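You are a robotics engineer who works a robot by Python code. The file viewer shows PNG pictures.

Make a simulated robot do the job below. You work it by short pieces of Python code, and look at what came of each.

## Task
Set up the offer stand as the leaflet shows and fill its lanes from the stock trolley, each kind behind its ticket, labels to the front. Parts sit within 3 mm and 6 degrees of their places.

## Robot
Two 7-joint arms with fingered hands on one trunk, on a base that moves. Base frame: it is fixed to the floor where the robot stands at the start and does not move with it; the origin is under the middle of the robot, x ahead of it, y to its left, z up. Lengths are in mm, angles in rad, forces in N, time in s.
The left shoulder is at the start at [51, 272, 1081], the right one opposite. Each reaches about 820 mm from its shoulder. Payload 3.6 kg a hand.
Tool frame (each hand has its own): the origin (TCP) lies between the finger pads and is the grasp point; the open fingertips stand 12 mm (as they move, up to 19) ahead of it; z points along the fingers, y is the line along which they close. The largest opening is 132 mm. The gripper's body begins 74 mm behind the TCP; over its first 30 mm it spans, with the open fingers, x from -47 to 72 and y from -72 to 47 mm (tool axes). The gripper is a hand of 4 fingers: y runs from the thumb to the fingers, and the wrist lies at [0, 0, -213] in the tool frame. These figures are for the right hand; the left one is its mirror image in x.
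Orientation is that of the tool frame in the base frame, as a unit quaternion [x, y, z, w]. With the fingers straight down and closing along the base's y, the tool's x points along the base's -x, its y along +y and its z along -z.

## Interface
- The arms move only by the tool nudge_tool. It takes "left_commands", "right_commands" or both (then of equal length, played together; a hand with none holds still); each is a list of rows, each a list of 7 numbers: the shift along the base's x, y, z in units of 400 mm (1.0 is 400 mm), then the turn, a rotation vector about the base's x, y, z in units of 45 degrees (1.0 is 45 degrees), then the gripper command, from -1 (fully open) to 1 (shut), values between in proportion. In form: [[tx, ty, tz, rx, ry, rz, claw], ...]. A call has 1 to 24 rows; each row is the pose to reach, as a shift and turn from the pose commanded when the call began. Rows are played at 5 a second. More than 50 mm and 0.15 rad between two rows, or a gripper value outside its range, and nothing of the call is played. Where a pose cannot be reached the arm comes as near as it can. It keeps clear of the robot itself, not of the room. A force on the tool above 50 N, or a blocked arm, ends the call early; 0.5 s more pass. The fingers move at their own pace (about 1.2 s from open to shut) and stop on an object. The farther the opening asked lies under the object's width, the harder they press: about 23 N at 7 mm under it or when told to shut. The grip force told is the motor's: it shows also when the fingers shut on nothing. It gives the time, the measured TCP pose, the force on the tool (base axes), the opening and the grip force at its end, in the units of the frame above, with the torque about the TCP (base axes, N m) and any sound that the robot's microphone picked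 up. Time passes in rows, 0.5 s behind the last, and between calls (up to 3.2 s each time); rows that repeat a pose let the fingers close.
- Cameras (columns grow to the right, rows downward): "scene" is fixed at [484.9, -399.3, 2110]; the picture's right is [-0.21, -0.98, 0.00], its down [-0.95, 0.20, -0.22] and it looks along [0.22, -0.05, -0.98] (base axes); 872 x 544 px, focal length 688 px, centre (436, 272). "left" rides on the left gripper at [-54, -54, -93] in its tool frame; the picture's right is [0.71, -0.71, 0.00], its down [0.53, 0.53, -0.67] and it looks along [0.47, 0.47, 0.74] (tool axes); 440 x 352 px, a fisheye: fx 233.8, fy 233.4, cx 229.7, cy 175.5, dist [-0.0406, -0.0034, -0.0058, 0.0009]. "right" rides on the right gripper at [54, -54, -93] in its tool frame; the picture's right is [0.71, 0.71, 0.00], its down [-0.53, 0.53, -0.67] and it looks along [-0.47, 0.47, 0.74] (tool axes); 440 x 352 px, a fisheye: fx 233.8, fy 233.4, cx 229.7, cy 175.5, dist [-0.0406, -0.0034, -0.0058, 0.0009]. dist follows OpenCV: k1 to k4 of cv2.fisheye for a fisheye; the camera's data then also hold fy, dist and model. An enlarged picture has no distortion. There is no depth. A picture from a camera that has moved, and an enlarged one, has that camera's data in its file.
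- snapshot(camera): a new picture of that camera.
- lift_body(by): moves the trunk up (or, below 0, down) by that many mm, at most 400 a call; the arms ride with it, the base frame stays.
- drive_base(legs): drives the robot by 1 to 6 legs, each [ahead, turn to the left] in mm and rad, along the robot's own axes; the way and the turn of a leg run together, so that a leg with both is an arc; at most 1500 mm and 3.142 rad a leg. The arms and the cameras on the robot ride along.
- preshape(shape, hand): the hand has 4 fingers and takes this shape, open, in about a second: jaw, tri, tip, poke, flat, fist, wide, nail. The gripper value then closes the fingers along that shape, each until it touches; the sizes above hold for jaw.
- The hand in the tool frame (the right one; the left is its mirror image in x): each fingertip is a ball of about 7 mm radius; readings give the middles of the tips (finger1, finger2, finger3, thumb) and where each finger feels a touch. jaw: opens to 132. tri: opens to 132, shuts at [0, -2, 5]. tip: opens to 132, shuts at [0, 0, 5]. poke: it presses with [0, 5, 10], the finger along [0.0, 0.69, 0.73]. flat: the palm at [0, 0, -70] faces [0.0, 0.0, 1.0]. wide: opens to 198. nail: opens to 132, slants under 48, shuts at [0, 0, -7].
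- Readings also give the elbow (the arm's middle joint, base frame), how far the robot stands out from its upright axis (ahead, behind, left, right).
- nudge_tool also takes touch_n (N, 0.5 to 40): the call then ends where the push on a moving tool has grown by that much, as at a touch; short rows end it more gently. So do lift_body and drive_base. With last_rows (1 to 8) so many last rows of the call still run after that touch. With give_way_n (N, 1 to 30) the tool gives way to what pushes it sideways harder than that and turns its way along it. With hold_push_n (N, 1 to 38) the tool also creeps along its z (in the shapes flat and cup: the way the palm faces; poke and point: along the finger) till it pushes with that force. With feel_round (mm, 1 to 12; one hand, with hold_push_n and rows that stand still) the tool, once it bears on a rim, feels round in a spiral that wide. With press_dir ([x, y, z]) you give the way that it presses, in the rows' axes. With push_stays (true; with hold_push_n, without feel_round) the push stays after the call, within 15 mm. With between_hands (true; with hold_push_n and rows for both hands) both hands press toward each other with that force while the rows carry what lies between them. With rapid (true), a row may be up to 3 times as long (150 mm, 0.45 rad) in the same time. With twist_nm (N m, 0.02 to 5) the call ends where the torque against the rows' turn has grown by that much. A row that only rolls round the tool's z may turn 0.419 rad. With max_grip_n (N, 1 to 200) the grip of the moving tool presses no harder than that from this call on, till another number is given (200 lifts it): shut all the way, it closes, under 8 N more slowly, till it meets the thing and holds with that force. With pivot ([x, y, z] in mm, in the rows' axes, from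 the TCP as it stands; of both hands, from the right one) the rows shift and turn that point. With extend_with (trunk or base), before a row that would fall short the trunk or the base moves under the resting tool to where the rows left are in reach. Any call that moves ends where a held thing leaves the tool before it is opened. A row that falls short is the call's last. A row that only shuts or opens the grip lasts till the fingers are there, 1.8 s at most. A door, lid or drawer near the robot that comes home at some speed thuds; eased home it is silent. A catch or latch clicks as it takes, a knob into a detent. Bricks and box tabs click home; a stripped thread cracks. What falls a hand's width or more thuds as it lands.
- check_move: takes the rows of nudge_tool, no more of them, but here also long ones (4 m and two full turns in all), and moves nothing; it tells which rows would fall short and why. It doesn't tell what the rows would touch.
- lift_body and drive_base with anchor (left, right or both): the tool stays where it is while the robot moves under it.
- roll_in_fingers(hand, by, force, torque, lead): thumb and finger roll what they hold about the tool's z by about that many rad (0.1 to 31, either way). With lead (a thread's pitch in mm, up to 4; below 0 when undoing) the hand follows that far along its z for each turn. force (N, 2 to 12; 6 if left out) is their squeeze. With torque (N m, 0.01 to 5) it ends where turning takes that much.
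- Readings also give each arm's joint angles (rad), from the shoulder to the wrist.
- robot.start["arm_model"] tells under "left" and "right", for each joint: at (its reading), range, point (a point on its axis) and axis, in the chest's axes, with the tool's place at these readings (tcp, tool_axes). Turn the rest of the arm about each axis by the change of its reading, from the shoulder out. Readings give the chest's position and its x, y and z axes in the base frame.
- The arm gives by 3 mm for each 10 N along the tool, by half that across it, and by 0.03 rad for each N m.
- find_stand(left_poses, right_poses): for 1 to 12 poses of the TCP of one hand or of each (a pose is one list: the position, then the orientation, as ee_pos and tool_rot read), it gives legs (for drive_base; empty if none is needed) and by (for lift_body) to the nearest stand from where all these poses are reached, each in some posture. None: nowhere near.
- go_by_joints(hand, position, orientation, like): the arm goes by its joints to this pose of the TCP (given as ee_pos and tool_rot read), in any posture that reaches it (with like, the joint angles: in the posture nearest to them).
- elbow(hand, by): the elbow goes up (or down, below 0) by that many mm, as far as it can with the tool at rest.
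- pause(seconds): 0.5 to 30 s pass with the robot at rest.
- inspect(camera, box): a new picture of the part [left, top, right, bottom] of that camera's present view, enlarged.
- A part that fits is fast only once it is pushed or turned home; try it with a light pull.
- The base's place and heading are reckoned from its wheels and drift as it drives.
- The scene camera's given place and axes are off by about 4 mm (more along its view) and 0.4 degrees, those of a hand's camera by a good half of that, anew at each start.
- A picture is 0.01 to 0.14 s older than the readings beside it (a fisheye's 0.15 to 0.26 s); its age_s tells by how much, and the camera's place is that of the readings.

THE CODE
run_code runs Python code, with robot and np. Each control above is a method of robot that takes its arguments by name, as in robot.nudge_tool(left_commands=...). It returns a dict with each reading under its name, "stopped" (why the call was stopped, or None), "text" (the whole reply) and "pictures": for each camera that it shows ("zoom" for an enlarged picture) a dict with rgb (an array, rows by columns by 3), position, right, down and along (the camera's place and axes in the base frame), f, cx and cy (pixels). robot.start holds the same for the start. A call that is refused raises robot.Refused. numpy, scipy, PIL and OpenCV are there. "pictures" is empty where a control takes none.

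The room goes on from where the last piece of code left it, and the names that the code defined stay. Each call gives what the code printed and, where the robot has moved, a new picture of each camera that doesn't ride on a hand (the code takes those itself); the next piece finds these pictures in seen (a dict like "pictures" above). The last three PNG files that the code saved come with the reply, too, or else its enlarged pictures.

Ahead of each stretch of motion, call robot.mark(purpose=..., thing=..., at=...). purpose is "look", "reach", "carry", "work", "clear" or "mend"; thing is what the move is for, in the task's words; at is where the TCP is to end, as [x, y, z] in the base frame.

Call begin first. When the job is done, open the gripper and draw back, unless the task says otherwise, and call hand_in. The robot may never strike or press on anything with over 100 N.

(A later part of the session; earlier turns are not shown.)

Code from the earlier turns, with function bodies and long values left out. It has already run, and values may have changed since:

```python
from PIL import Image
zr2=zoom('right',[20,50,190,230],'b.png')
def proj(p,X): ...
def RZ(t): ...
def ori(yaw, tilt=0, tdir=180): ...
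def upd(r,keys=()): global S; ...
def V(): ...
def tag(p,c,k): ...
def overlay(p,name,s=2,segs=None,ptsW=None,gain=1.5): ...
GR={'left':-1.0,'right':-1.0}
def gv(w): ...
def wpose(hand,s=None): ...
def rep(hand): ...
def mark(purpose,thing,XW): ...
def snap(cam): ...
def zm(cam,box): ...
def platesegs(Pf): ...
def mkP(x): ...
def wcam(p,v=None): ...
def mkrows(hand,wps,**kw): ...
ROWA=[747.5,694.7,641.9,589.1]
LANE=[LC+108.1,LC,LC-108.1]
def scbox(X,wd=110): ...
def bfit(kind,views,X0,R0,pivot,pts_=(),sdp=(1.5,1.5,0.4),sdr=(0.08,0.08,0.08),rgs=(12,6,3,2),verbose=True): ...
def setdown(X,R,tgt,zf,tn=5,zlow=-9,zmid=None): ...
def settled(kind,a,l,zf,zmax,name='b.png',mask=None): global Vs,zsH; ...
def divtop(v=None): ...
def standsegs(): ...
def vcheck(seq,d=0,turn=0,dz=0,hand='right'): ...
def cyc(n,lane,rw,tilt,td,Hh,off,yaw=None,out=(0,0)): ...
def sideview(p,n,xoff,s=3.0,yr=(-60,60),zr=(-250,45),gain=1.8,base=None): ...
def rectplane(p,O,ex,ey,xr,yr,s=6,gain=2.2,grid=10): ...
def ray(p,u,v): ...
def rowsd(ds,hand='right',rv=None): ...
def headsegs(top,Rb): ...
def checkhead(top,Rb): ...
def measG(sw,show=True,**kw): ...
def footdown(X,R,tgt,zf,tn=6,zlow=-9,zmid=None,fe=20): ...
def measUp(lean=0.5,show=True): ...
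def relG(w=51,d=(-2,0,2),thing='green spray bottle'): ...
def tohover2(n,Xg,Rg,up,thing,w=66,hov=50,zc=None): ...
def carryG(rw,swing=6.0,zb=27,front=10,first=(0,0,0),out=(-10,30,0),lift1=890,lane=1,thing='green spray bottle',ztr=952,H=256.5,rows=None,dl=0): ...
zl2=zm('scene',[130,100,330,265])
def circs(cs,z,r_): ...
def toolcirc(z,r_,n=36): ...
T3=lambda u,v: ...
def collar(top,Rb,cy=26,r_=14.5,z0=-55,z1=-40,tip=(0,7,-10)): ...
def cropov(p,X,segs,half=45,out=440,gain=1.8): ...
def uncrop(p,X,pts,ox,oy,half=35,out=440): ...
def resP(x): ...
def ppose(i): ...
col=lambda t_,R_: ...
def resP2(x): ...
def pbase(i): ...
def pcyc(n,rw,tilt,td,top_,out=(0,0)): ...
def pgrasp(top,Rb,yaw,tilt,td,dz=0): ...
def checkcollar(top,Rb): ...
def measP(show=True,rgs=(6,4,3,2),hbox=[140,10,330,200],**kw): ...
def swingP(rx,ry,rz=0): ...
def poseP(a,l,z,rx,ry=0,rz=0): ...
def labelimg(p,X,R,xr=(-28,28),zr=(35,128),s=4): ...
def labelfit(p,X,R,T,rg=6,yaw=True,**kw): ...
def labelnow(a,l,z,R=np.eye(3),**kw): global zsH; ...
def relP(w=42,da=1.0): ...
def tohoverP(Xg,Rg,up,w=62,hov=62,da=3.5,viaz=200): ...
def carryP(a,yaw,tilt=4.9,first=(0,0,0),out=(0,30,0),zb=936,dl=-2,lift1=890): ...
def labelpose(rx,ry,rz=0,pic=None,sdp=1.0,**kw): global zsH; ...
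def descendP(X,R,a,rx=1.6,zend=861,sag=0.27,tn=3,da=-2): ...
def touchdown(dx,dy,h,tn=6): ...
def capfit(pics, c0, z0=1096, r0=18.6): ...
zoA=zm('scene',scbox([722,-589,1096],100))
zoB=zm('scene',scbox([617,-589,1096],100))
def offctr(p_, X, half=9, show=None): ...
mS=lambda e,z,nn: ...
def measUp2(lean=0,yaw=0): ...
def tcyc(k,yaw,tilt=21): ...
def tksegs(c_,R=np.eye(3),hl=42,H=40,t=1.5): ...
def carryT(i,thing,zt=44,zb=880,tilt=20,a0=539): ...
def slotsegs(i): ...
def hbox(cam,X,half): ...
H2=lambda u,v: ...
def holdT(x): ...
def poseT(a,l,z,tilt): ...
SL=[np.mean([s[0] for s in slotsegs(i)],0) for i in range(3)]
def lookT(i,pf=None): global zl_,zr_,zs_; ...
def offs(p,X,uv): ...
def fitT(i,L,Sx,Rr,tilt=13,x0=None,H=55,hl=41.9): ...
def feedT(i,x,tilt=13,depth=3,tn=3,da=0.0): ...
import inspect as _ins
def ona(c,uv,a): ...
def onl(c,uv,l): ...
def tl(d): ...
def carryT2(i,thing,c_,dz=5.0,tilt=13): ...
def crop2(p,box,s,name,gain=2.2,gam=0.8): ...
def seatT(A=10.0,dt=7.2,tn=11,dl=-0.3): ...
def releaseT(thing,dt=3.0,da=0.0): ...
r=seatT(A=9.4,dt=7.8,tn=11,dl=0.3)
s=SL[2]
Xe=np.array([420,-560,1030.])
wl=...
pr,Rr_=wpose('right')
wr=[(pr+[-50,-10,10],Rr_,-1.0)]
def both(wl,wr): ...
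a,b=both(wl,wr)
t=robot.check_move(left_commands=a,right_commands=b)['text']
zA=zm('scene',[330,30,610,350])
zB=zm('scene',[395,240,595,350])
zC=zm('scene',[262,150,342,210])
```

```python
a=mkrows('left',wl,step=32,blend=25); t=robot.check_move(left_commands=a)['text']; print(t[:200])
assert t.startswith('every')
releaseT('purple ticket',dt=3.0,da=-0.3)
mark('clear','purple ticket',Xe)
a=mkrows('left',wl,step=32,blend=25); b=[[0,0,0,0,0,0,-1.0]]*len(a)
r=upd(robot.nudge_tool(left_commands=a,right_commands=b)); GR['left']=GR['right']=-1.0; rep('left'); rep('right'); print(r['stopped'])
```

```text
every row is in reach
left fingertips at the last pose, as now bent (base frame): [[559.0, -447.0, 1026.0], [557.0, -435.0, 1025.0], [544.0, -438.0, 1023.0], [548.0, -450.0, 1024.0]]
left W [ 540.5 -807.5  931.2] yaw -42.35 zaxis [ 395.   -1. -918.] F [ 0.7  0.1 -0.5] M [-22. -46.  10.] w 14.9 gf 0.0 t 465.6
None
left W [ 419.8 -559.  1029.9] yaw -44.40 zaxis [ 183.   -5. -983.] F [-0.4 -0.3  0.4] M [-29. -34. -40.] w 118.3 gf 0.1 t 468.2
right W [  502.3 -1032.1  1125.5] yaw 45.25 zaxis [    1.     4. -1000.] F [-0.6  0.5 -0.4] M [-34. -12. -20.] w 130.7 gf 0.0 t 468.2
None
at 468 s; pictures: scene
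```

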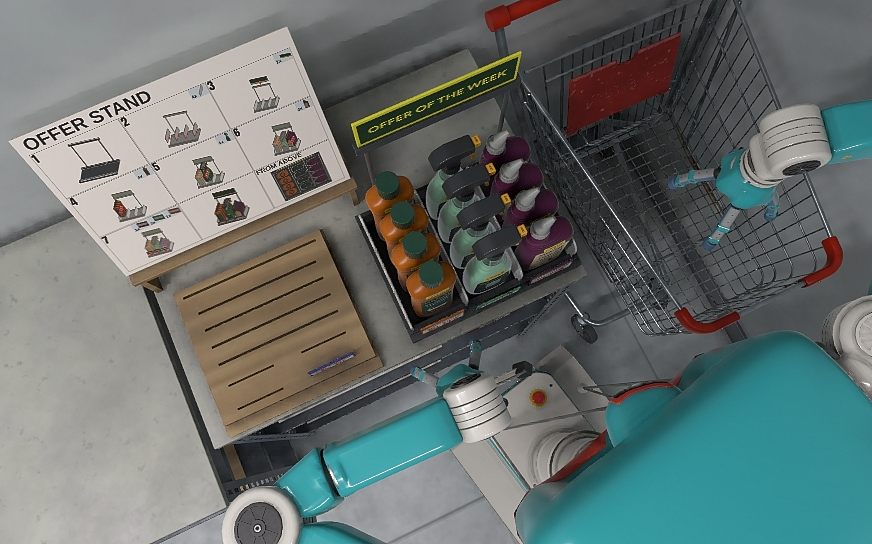

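```python
zB=zm('scene',[400,235,590,350]); 
sg=standsegs()
for i in range(3): sg+=platesegs(mkP(np.r_[SL[i]+[0,0,-10],0,0,np.pi/2,55,41.9,3]))[2:4]
overlay(zB,'a.png',2,sg,gain=1.7)
zl2=zm('left',hbox('left',np.array([560,-697,900]),95)); overlay(zl2,'b.png',2,[],gain=1.6)
zr2=zm('right',hbox('right',np.array([545,-740,895]),42)); overlay(zr2,'c.png',2,[],gain=1.8)
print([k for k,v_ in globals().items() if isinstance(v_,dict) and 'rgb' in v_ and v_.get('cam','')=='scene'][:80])
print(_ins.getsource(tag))
```

```text
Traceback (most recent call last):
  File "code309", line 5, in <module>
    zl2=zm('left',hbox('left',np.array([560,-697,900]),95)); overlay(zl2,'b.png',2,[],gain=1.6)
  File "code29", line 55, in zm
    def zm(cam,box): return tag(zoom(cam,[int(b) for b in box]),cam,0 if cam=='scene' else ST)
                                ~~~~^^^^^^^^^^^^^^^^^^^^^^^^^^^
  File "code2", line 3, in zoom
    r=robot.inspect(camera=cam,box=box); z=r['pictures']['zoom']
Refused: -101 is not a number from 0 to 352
at 468 s; pictures: a.png
```

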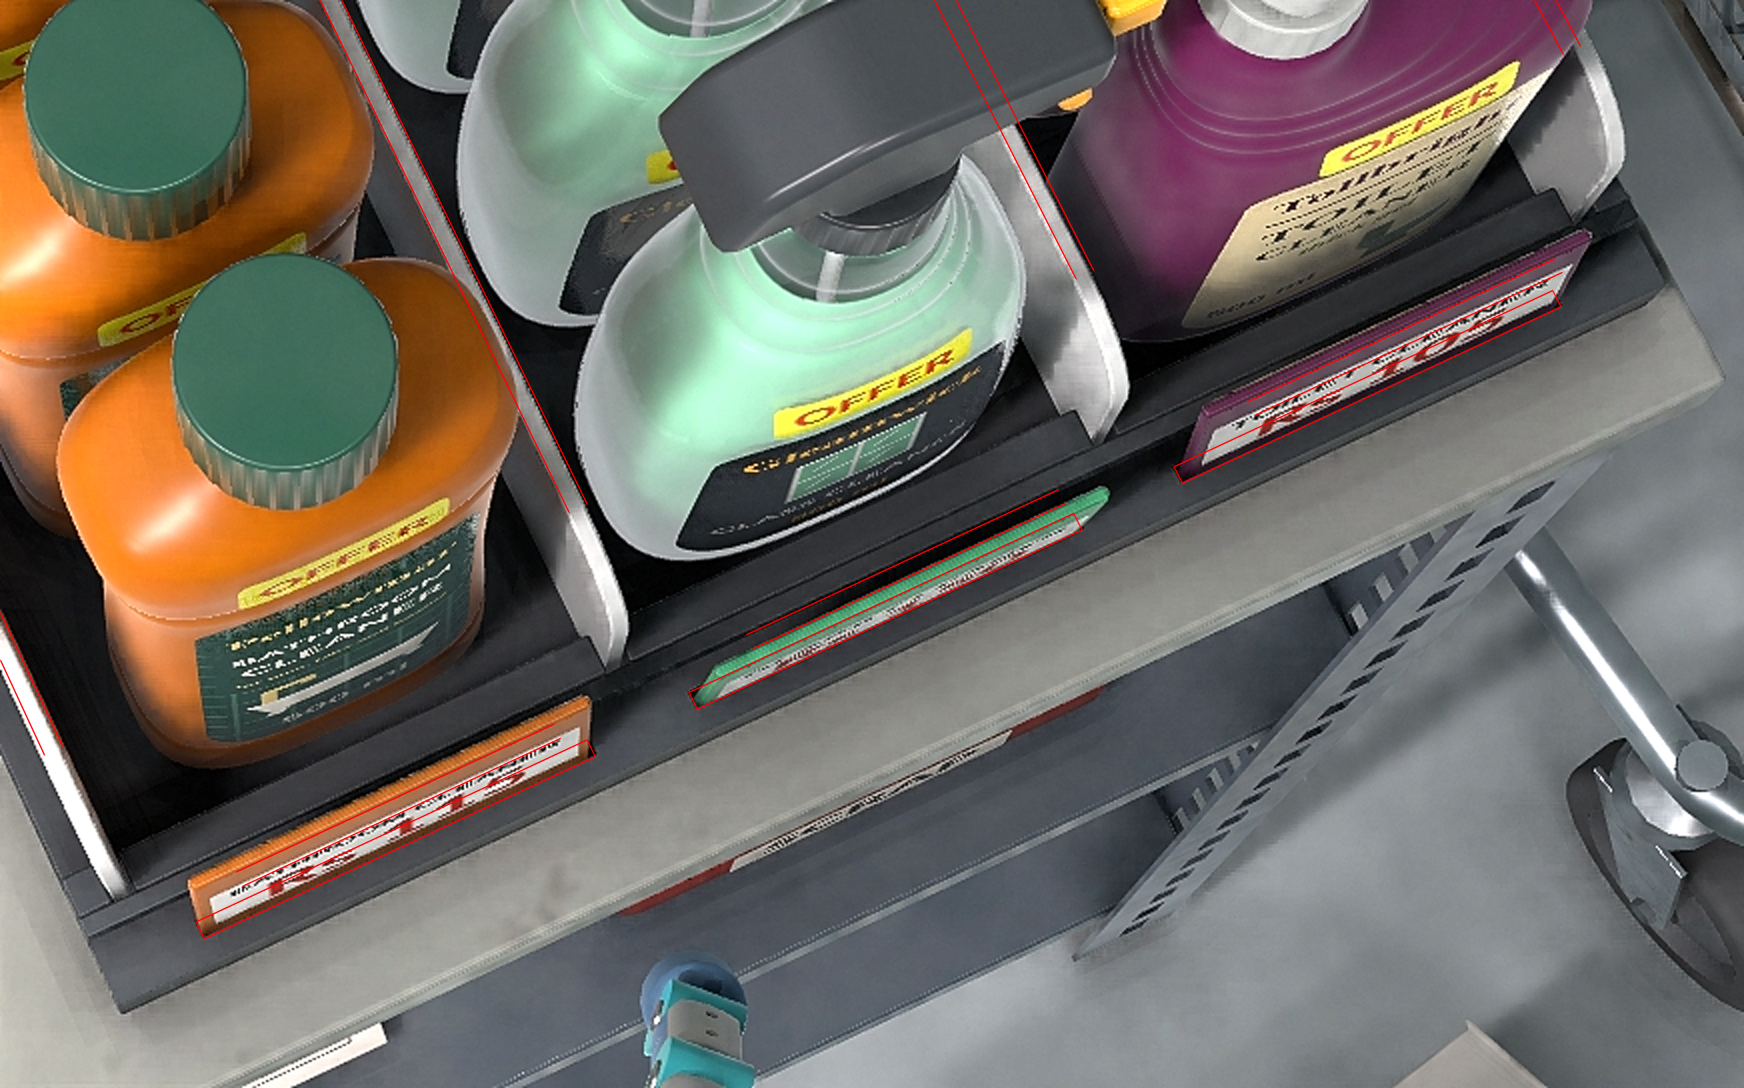

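```python
sg=[]
for a_ in ROWA: sg+=headsegs(np.array([a_,-697.5,1095]),RZ(0))+col(np.array([a_,LANE[2],1097]),RZ(0))
zA=zm('scene',[410,120,590,280]); overlay(zA,'a.png',2,sg,gain=1.6)
zr2=zm('right',hbox('right',np.array([545,-730,895]),42)); overlay(zr2,'c.png',2,[],gain=1.8)
zl3=snap('left'); Image.fromarray(np.clip(np.asarray(zl3['rgb'])*1.5,0,255).astype(np.uint8)).resize((1100,880),Image.BICUBIC).save('b.png')
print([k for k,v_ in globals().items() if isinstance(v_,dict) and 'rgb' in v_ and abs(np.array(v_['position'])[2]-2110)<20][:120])
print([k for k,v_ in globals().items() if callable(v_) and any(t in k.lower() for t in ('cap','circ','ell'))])
```

```text
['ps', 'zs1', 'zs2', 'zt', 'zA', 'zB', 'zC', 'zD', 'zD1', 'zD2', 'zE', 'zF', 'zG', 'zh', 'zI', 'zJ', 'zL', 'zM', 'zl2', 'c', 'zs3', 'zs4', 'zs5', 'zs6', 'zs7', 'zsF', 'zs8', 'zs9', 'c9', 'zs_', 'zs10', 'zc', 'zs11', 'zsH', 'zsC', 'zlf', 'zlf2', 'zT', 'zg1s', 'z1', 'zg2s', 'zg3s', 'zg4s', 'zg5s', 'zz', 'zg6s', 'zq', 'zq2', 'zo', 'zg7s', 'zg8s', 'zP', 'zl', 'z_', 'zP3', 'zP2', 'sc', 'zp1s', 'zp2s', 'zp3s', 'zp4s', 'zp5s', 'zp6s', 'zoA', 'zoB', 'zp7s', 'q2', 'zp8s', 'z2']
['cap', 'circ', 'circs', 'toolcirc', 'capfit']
at 468 s; pictures: a.png, c.png, b.png
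```

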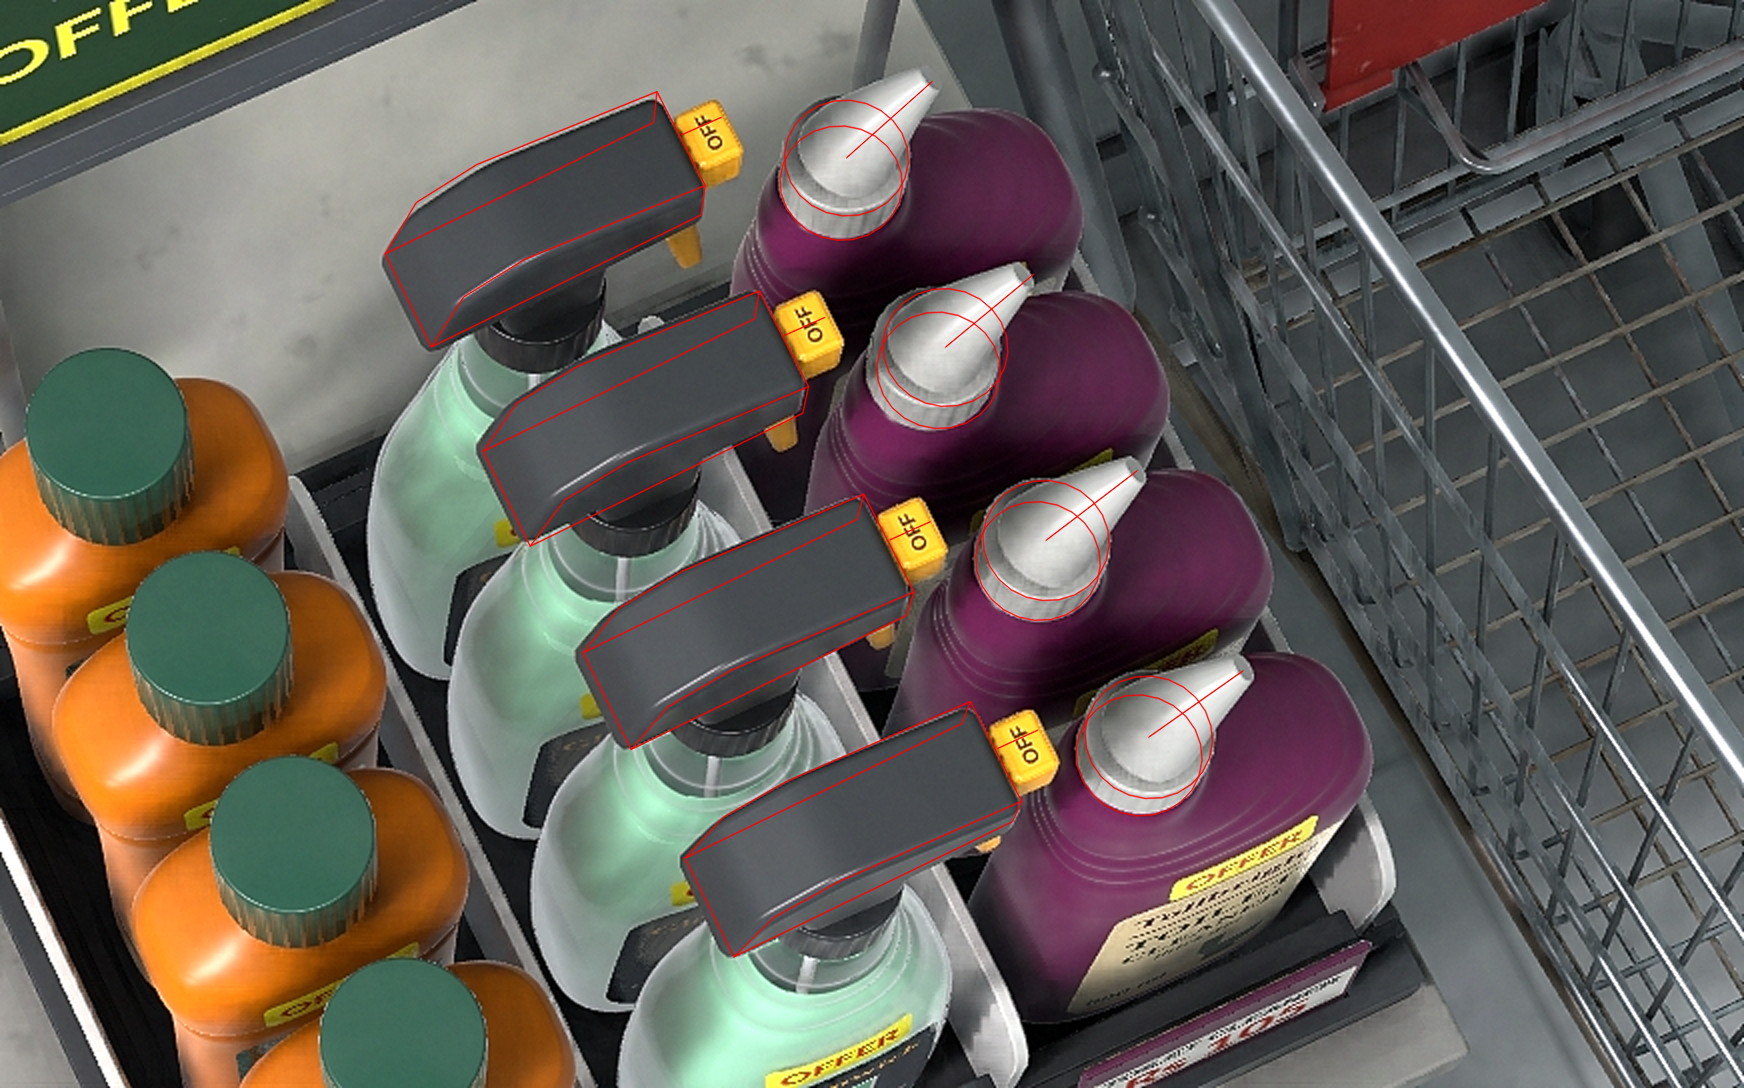

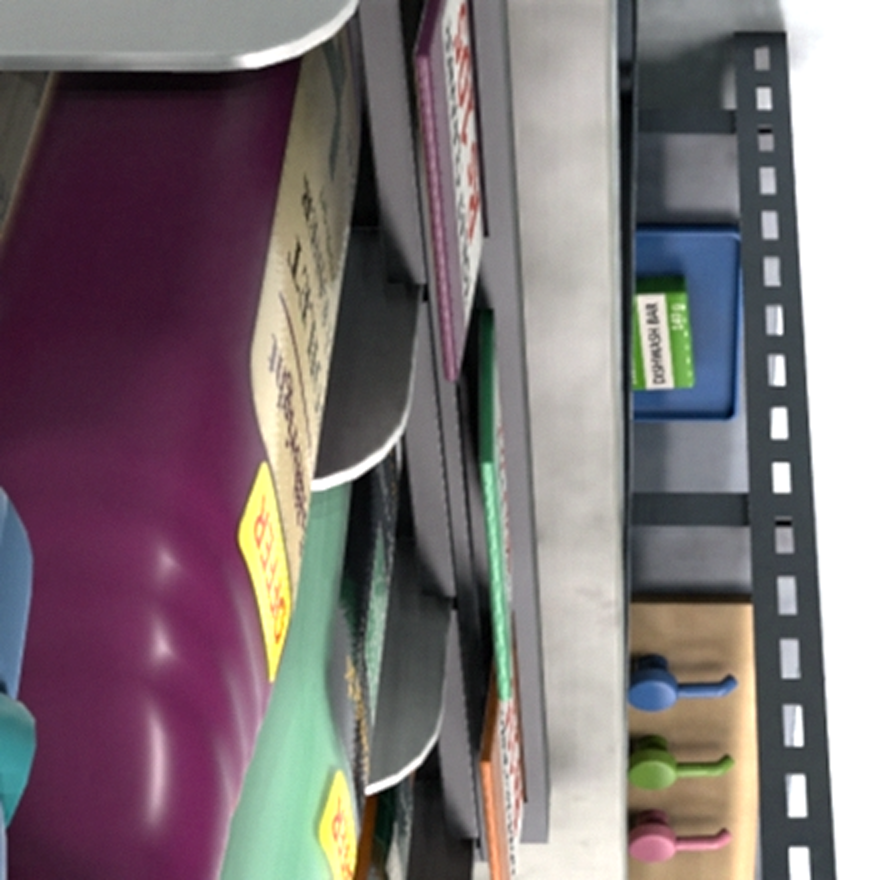

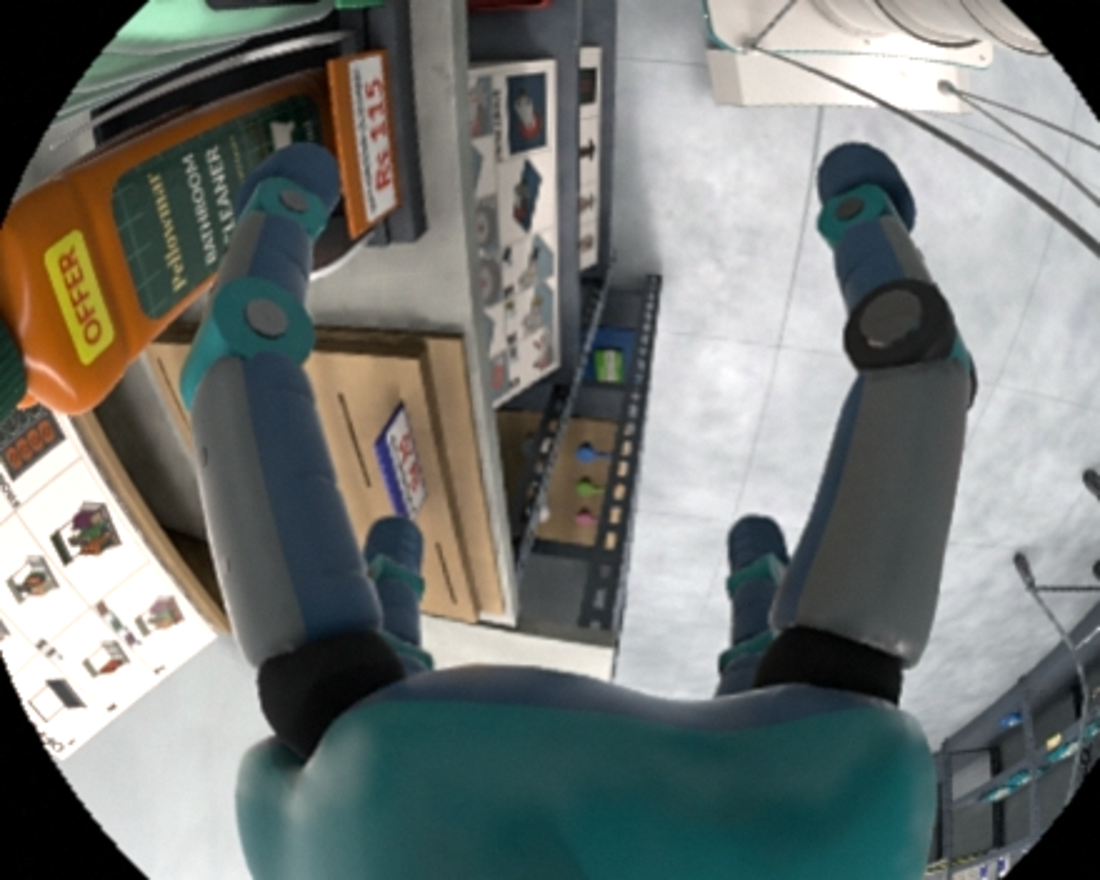

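```python
cR=wcam(zr2); oR=offs(zr2,SL[1]+[0,-42.8,0],H2(487,309)); print(oR)
for nm,uv,l_ in (('pu rt',(422,54),SL[2][1]-42),('pu lt',(449,379),SL[2][1]+42),('gr rt',(488,460),SL[1][1]-42),('gr lt',(506,697),SL[1][1]+42),('or rt',(488,757),SL[0][1]-42)):
    print(nm,onl(cR,H2(*uv)+oR,l_))
for k in ('zoA','zoB','zp8s','q2','zp7s'):
    q=globals()[k]; c=wcam(q); print(k,np.asarray(q['rgb']).shape,proj(c,[[589.1,LANE[0],1030]]),proj(c,[[747.5,LANE[0],1030]]))
```

```text
[-4.3 -4.3]
pu rt [ 544.9 -847.4  908.9]
pu lt [ 545.2 -763.4  908.3]
gr rt [ 538.6 -739.5  908.8]
gr lt [ 538.6 -655.5  908. ]
or rt [ 543.9 -631.6  908.2]
zoA (544, 872, 3) [[ 757.8 1009.6]] [[405.7 271.4]]
zoB (544, 872, 3) [[516.8 498. ]] [[ 161.2 -247.4]]
zp8s (544, 872, 3) [[-2177.5   155. ]] [[-2572.6  -673.3]]
q2 (544, 872, 3) [[431.3 282.9]] [[390.5 197.4]]
zp7s (544, 872, 3) [[-2506.9  1211. ]] [[-2902.    382.7]]
at 468 s; pictures: none, as the robot has not moved
```

```python
c0=[[a_,LANE[0]] for a_ in ROWA]
zn1=zm('scene',scbox([720,LANE[0],1096],110)); zn2=zm('scene',scbox([615,LANE[0],1096],110))
x_old=capfit([(zoA,[0,1]),(zoB,[2,3])],c0); x_new=capfit([(zn1,[0,1]),(zn2,[2,3])],c0)
print('now - nominal',np.round(x_new[:8].reshape(4,2)-np.array(c0),1).tolist()); print('now - before',np.round(x_new[:8]-x_old[:8],1))
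ims=[]
for i in range(3):
    q=zm('scene',scbox(SL[i]+[0,0,25],64))
    im=rectplane(q,SL[i]+[0,0,44.5],np.array([0,-1.,0]),np.array([1.,0,0]),(-55,55),(-14,12),s=12,gain=2.0,grid=5); ims.append(im)
Image.fromarray(np.vstack(ims)).save('a.png')
zr3=zm('right',hbox('right',SL[2]+[0,0,22],34)); overlay(zr3,'b.png',2,[],gain=2)
```

```text
140 [ 749.8 -589.7  695.6 -590.5  643.7 -587.6  591.  -590.3 1095.9   18.4] med 0.035582053691792126
140 [ 749.9 -589.7  695.6 -590.4  643.7 -587.6  591.1 -590.3 1095.9   18.4] med 0.03743324267414927
now - nominal [[2.4, -0.3], [0.9, -1.0], [1.8, 1.8], [2.0, -0.9]]
now - before [0.1 0.  0.  0.  0.  0.  0.1 0. ]
at 468 s; pictures: a.png, b.png
```

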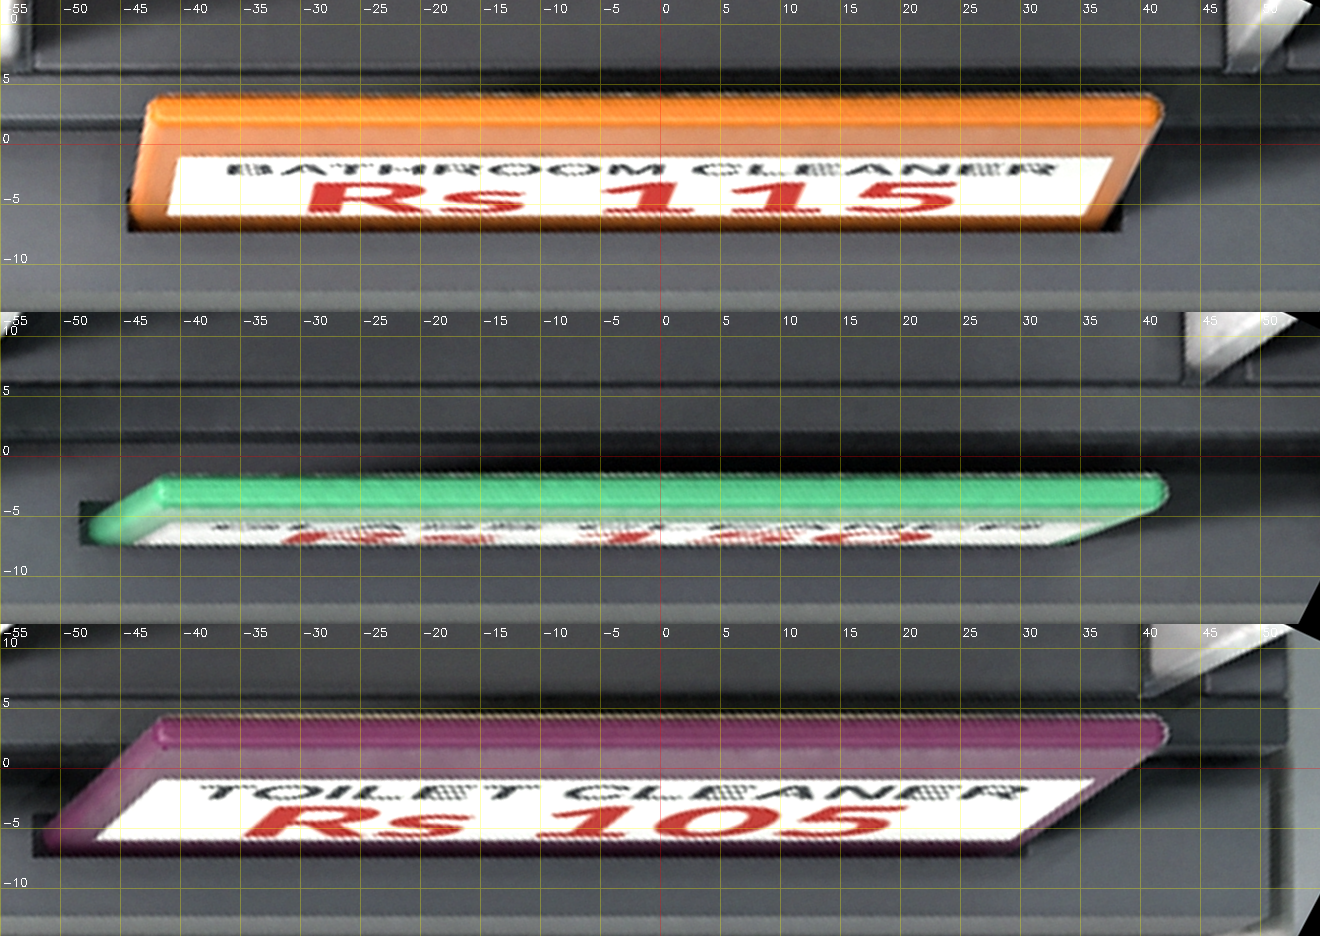

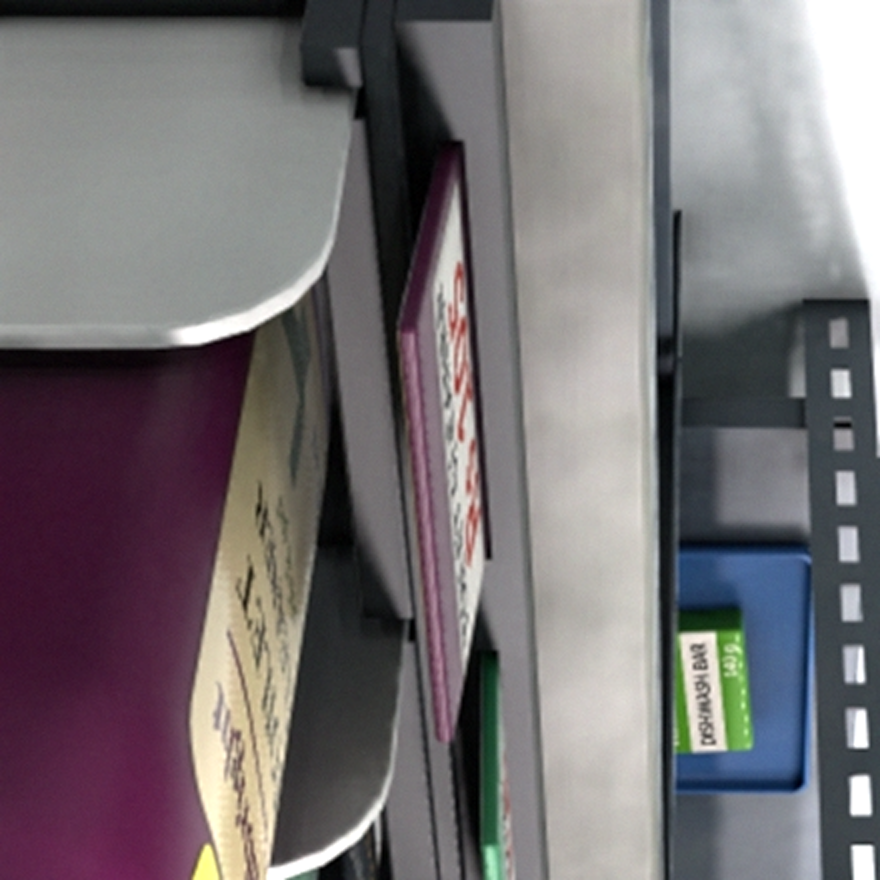

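```python
zh_=zm('scene',[335,35,545,165]); overlay(zh_,'a.png',1,None,gain=1.6)
cl=wcam(snap('left')); cr=wcam(snap('right')); print(cl['position'],cr['position'])
for hand in ('left','right'):
    for a_ in ROWA:
        try: print(hand,a_,np.round(hbox(hand,np.array([a_,LANE[0],1096]),1)))
        except Exception as e: print(hand,a_,e)
zr4=snap('right'); Image.fromarray(np.clip(np.asarray(zr4['rgb'])*1.5,0,255).astype(np.uint8)).resize((1100,880),Image.BICUBIC).save('b.png')
zq_=zm('scene',[500,0,872,350]); overlay(zq_,'c.png',1,[],gain=1.4)
```

```text
[ 405.1 -636.  1124. ] [  502.6 -1106.6  1221.1]
left 747.5 [-42. 154. -40. 156.]
left 694.7 [-39. 157. -37. 159.]
left 641.9 [-33. 161. -31. 162.]
left 589.1 [-23. 166. -21. 168.]
right 747.5 [124. 302. 126. 303.]
right 694.7 [144. 305. 146. 307.]
right 641.9 [165. 308. 167. 310.]
right 589.1 [188. 310. 190. 312.]
at 468 s; pictures: a.png, b.png, c.png
```

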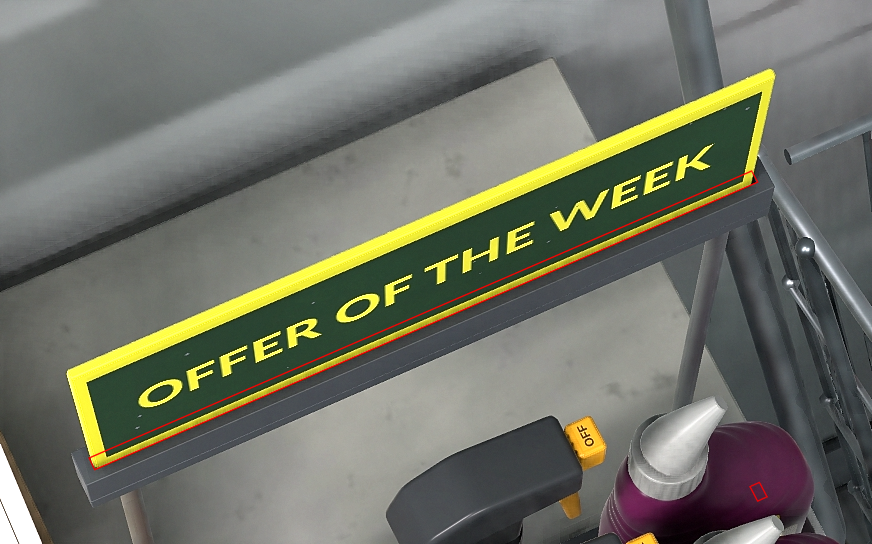

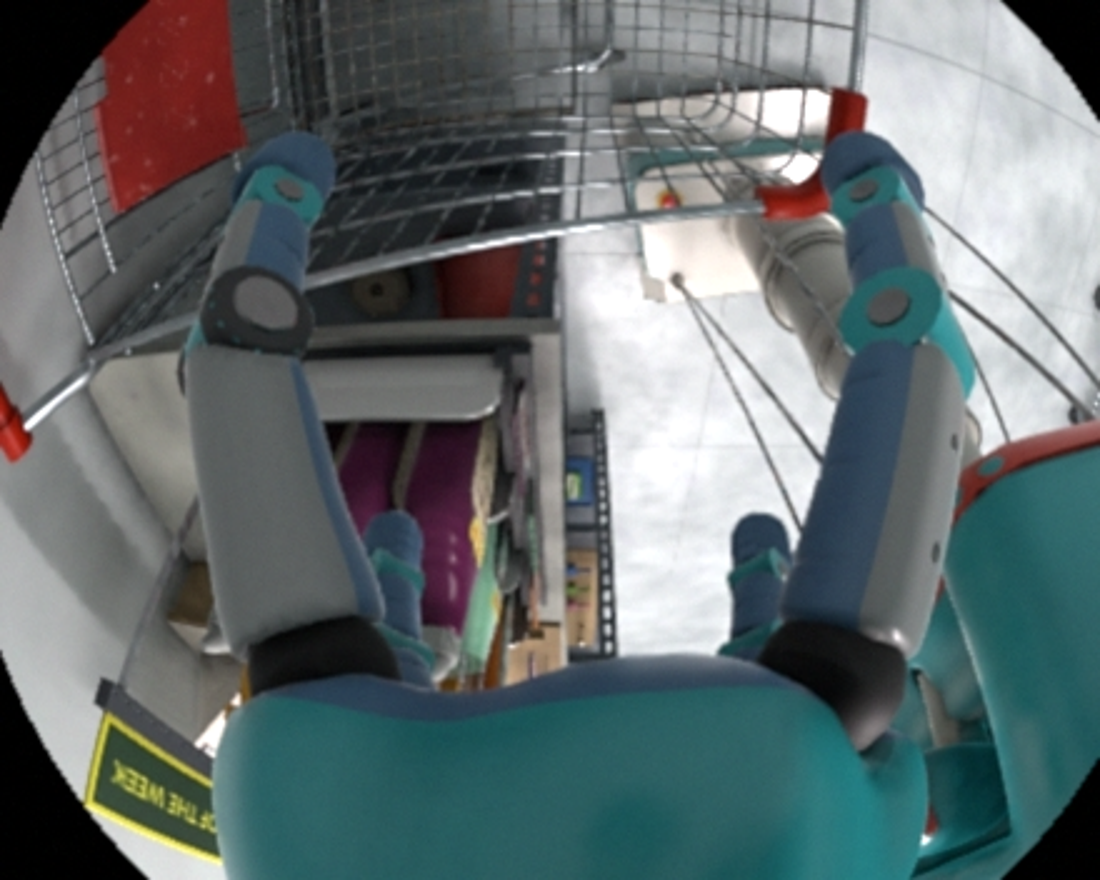

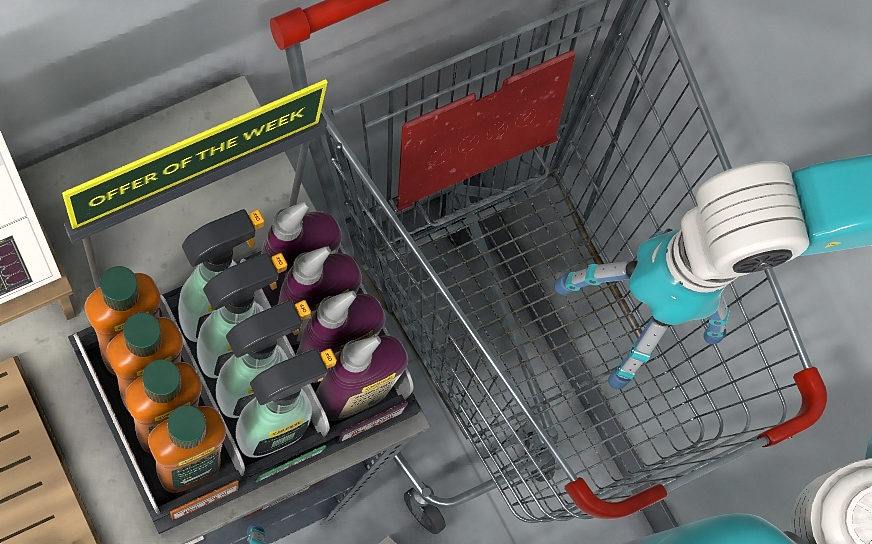

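Request:
hand_in()

```text
Handed in.
```

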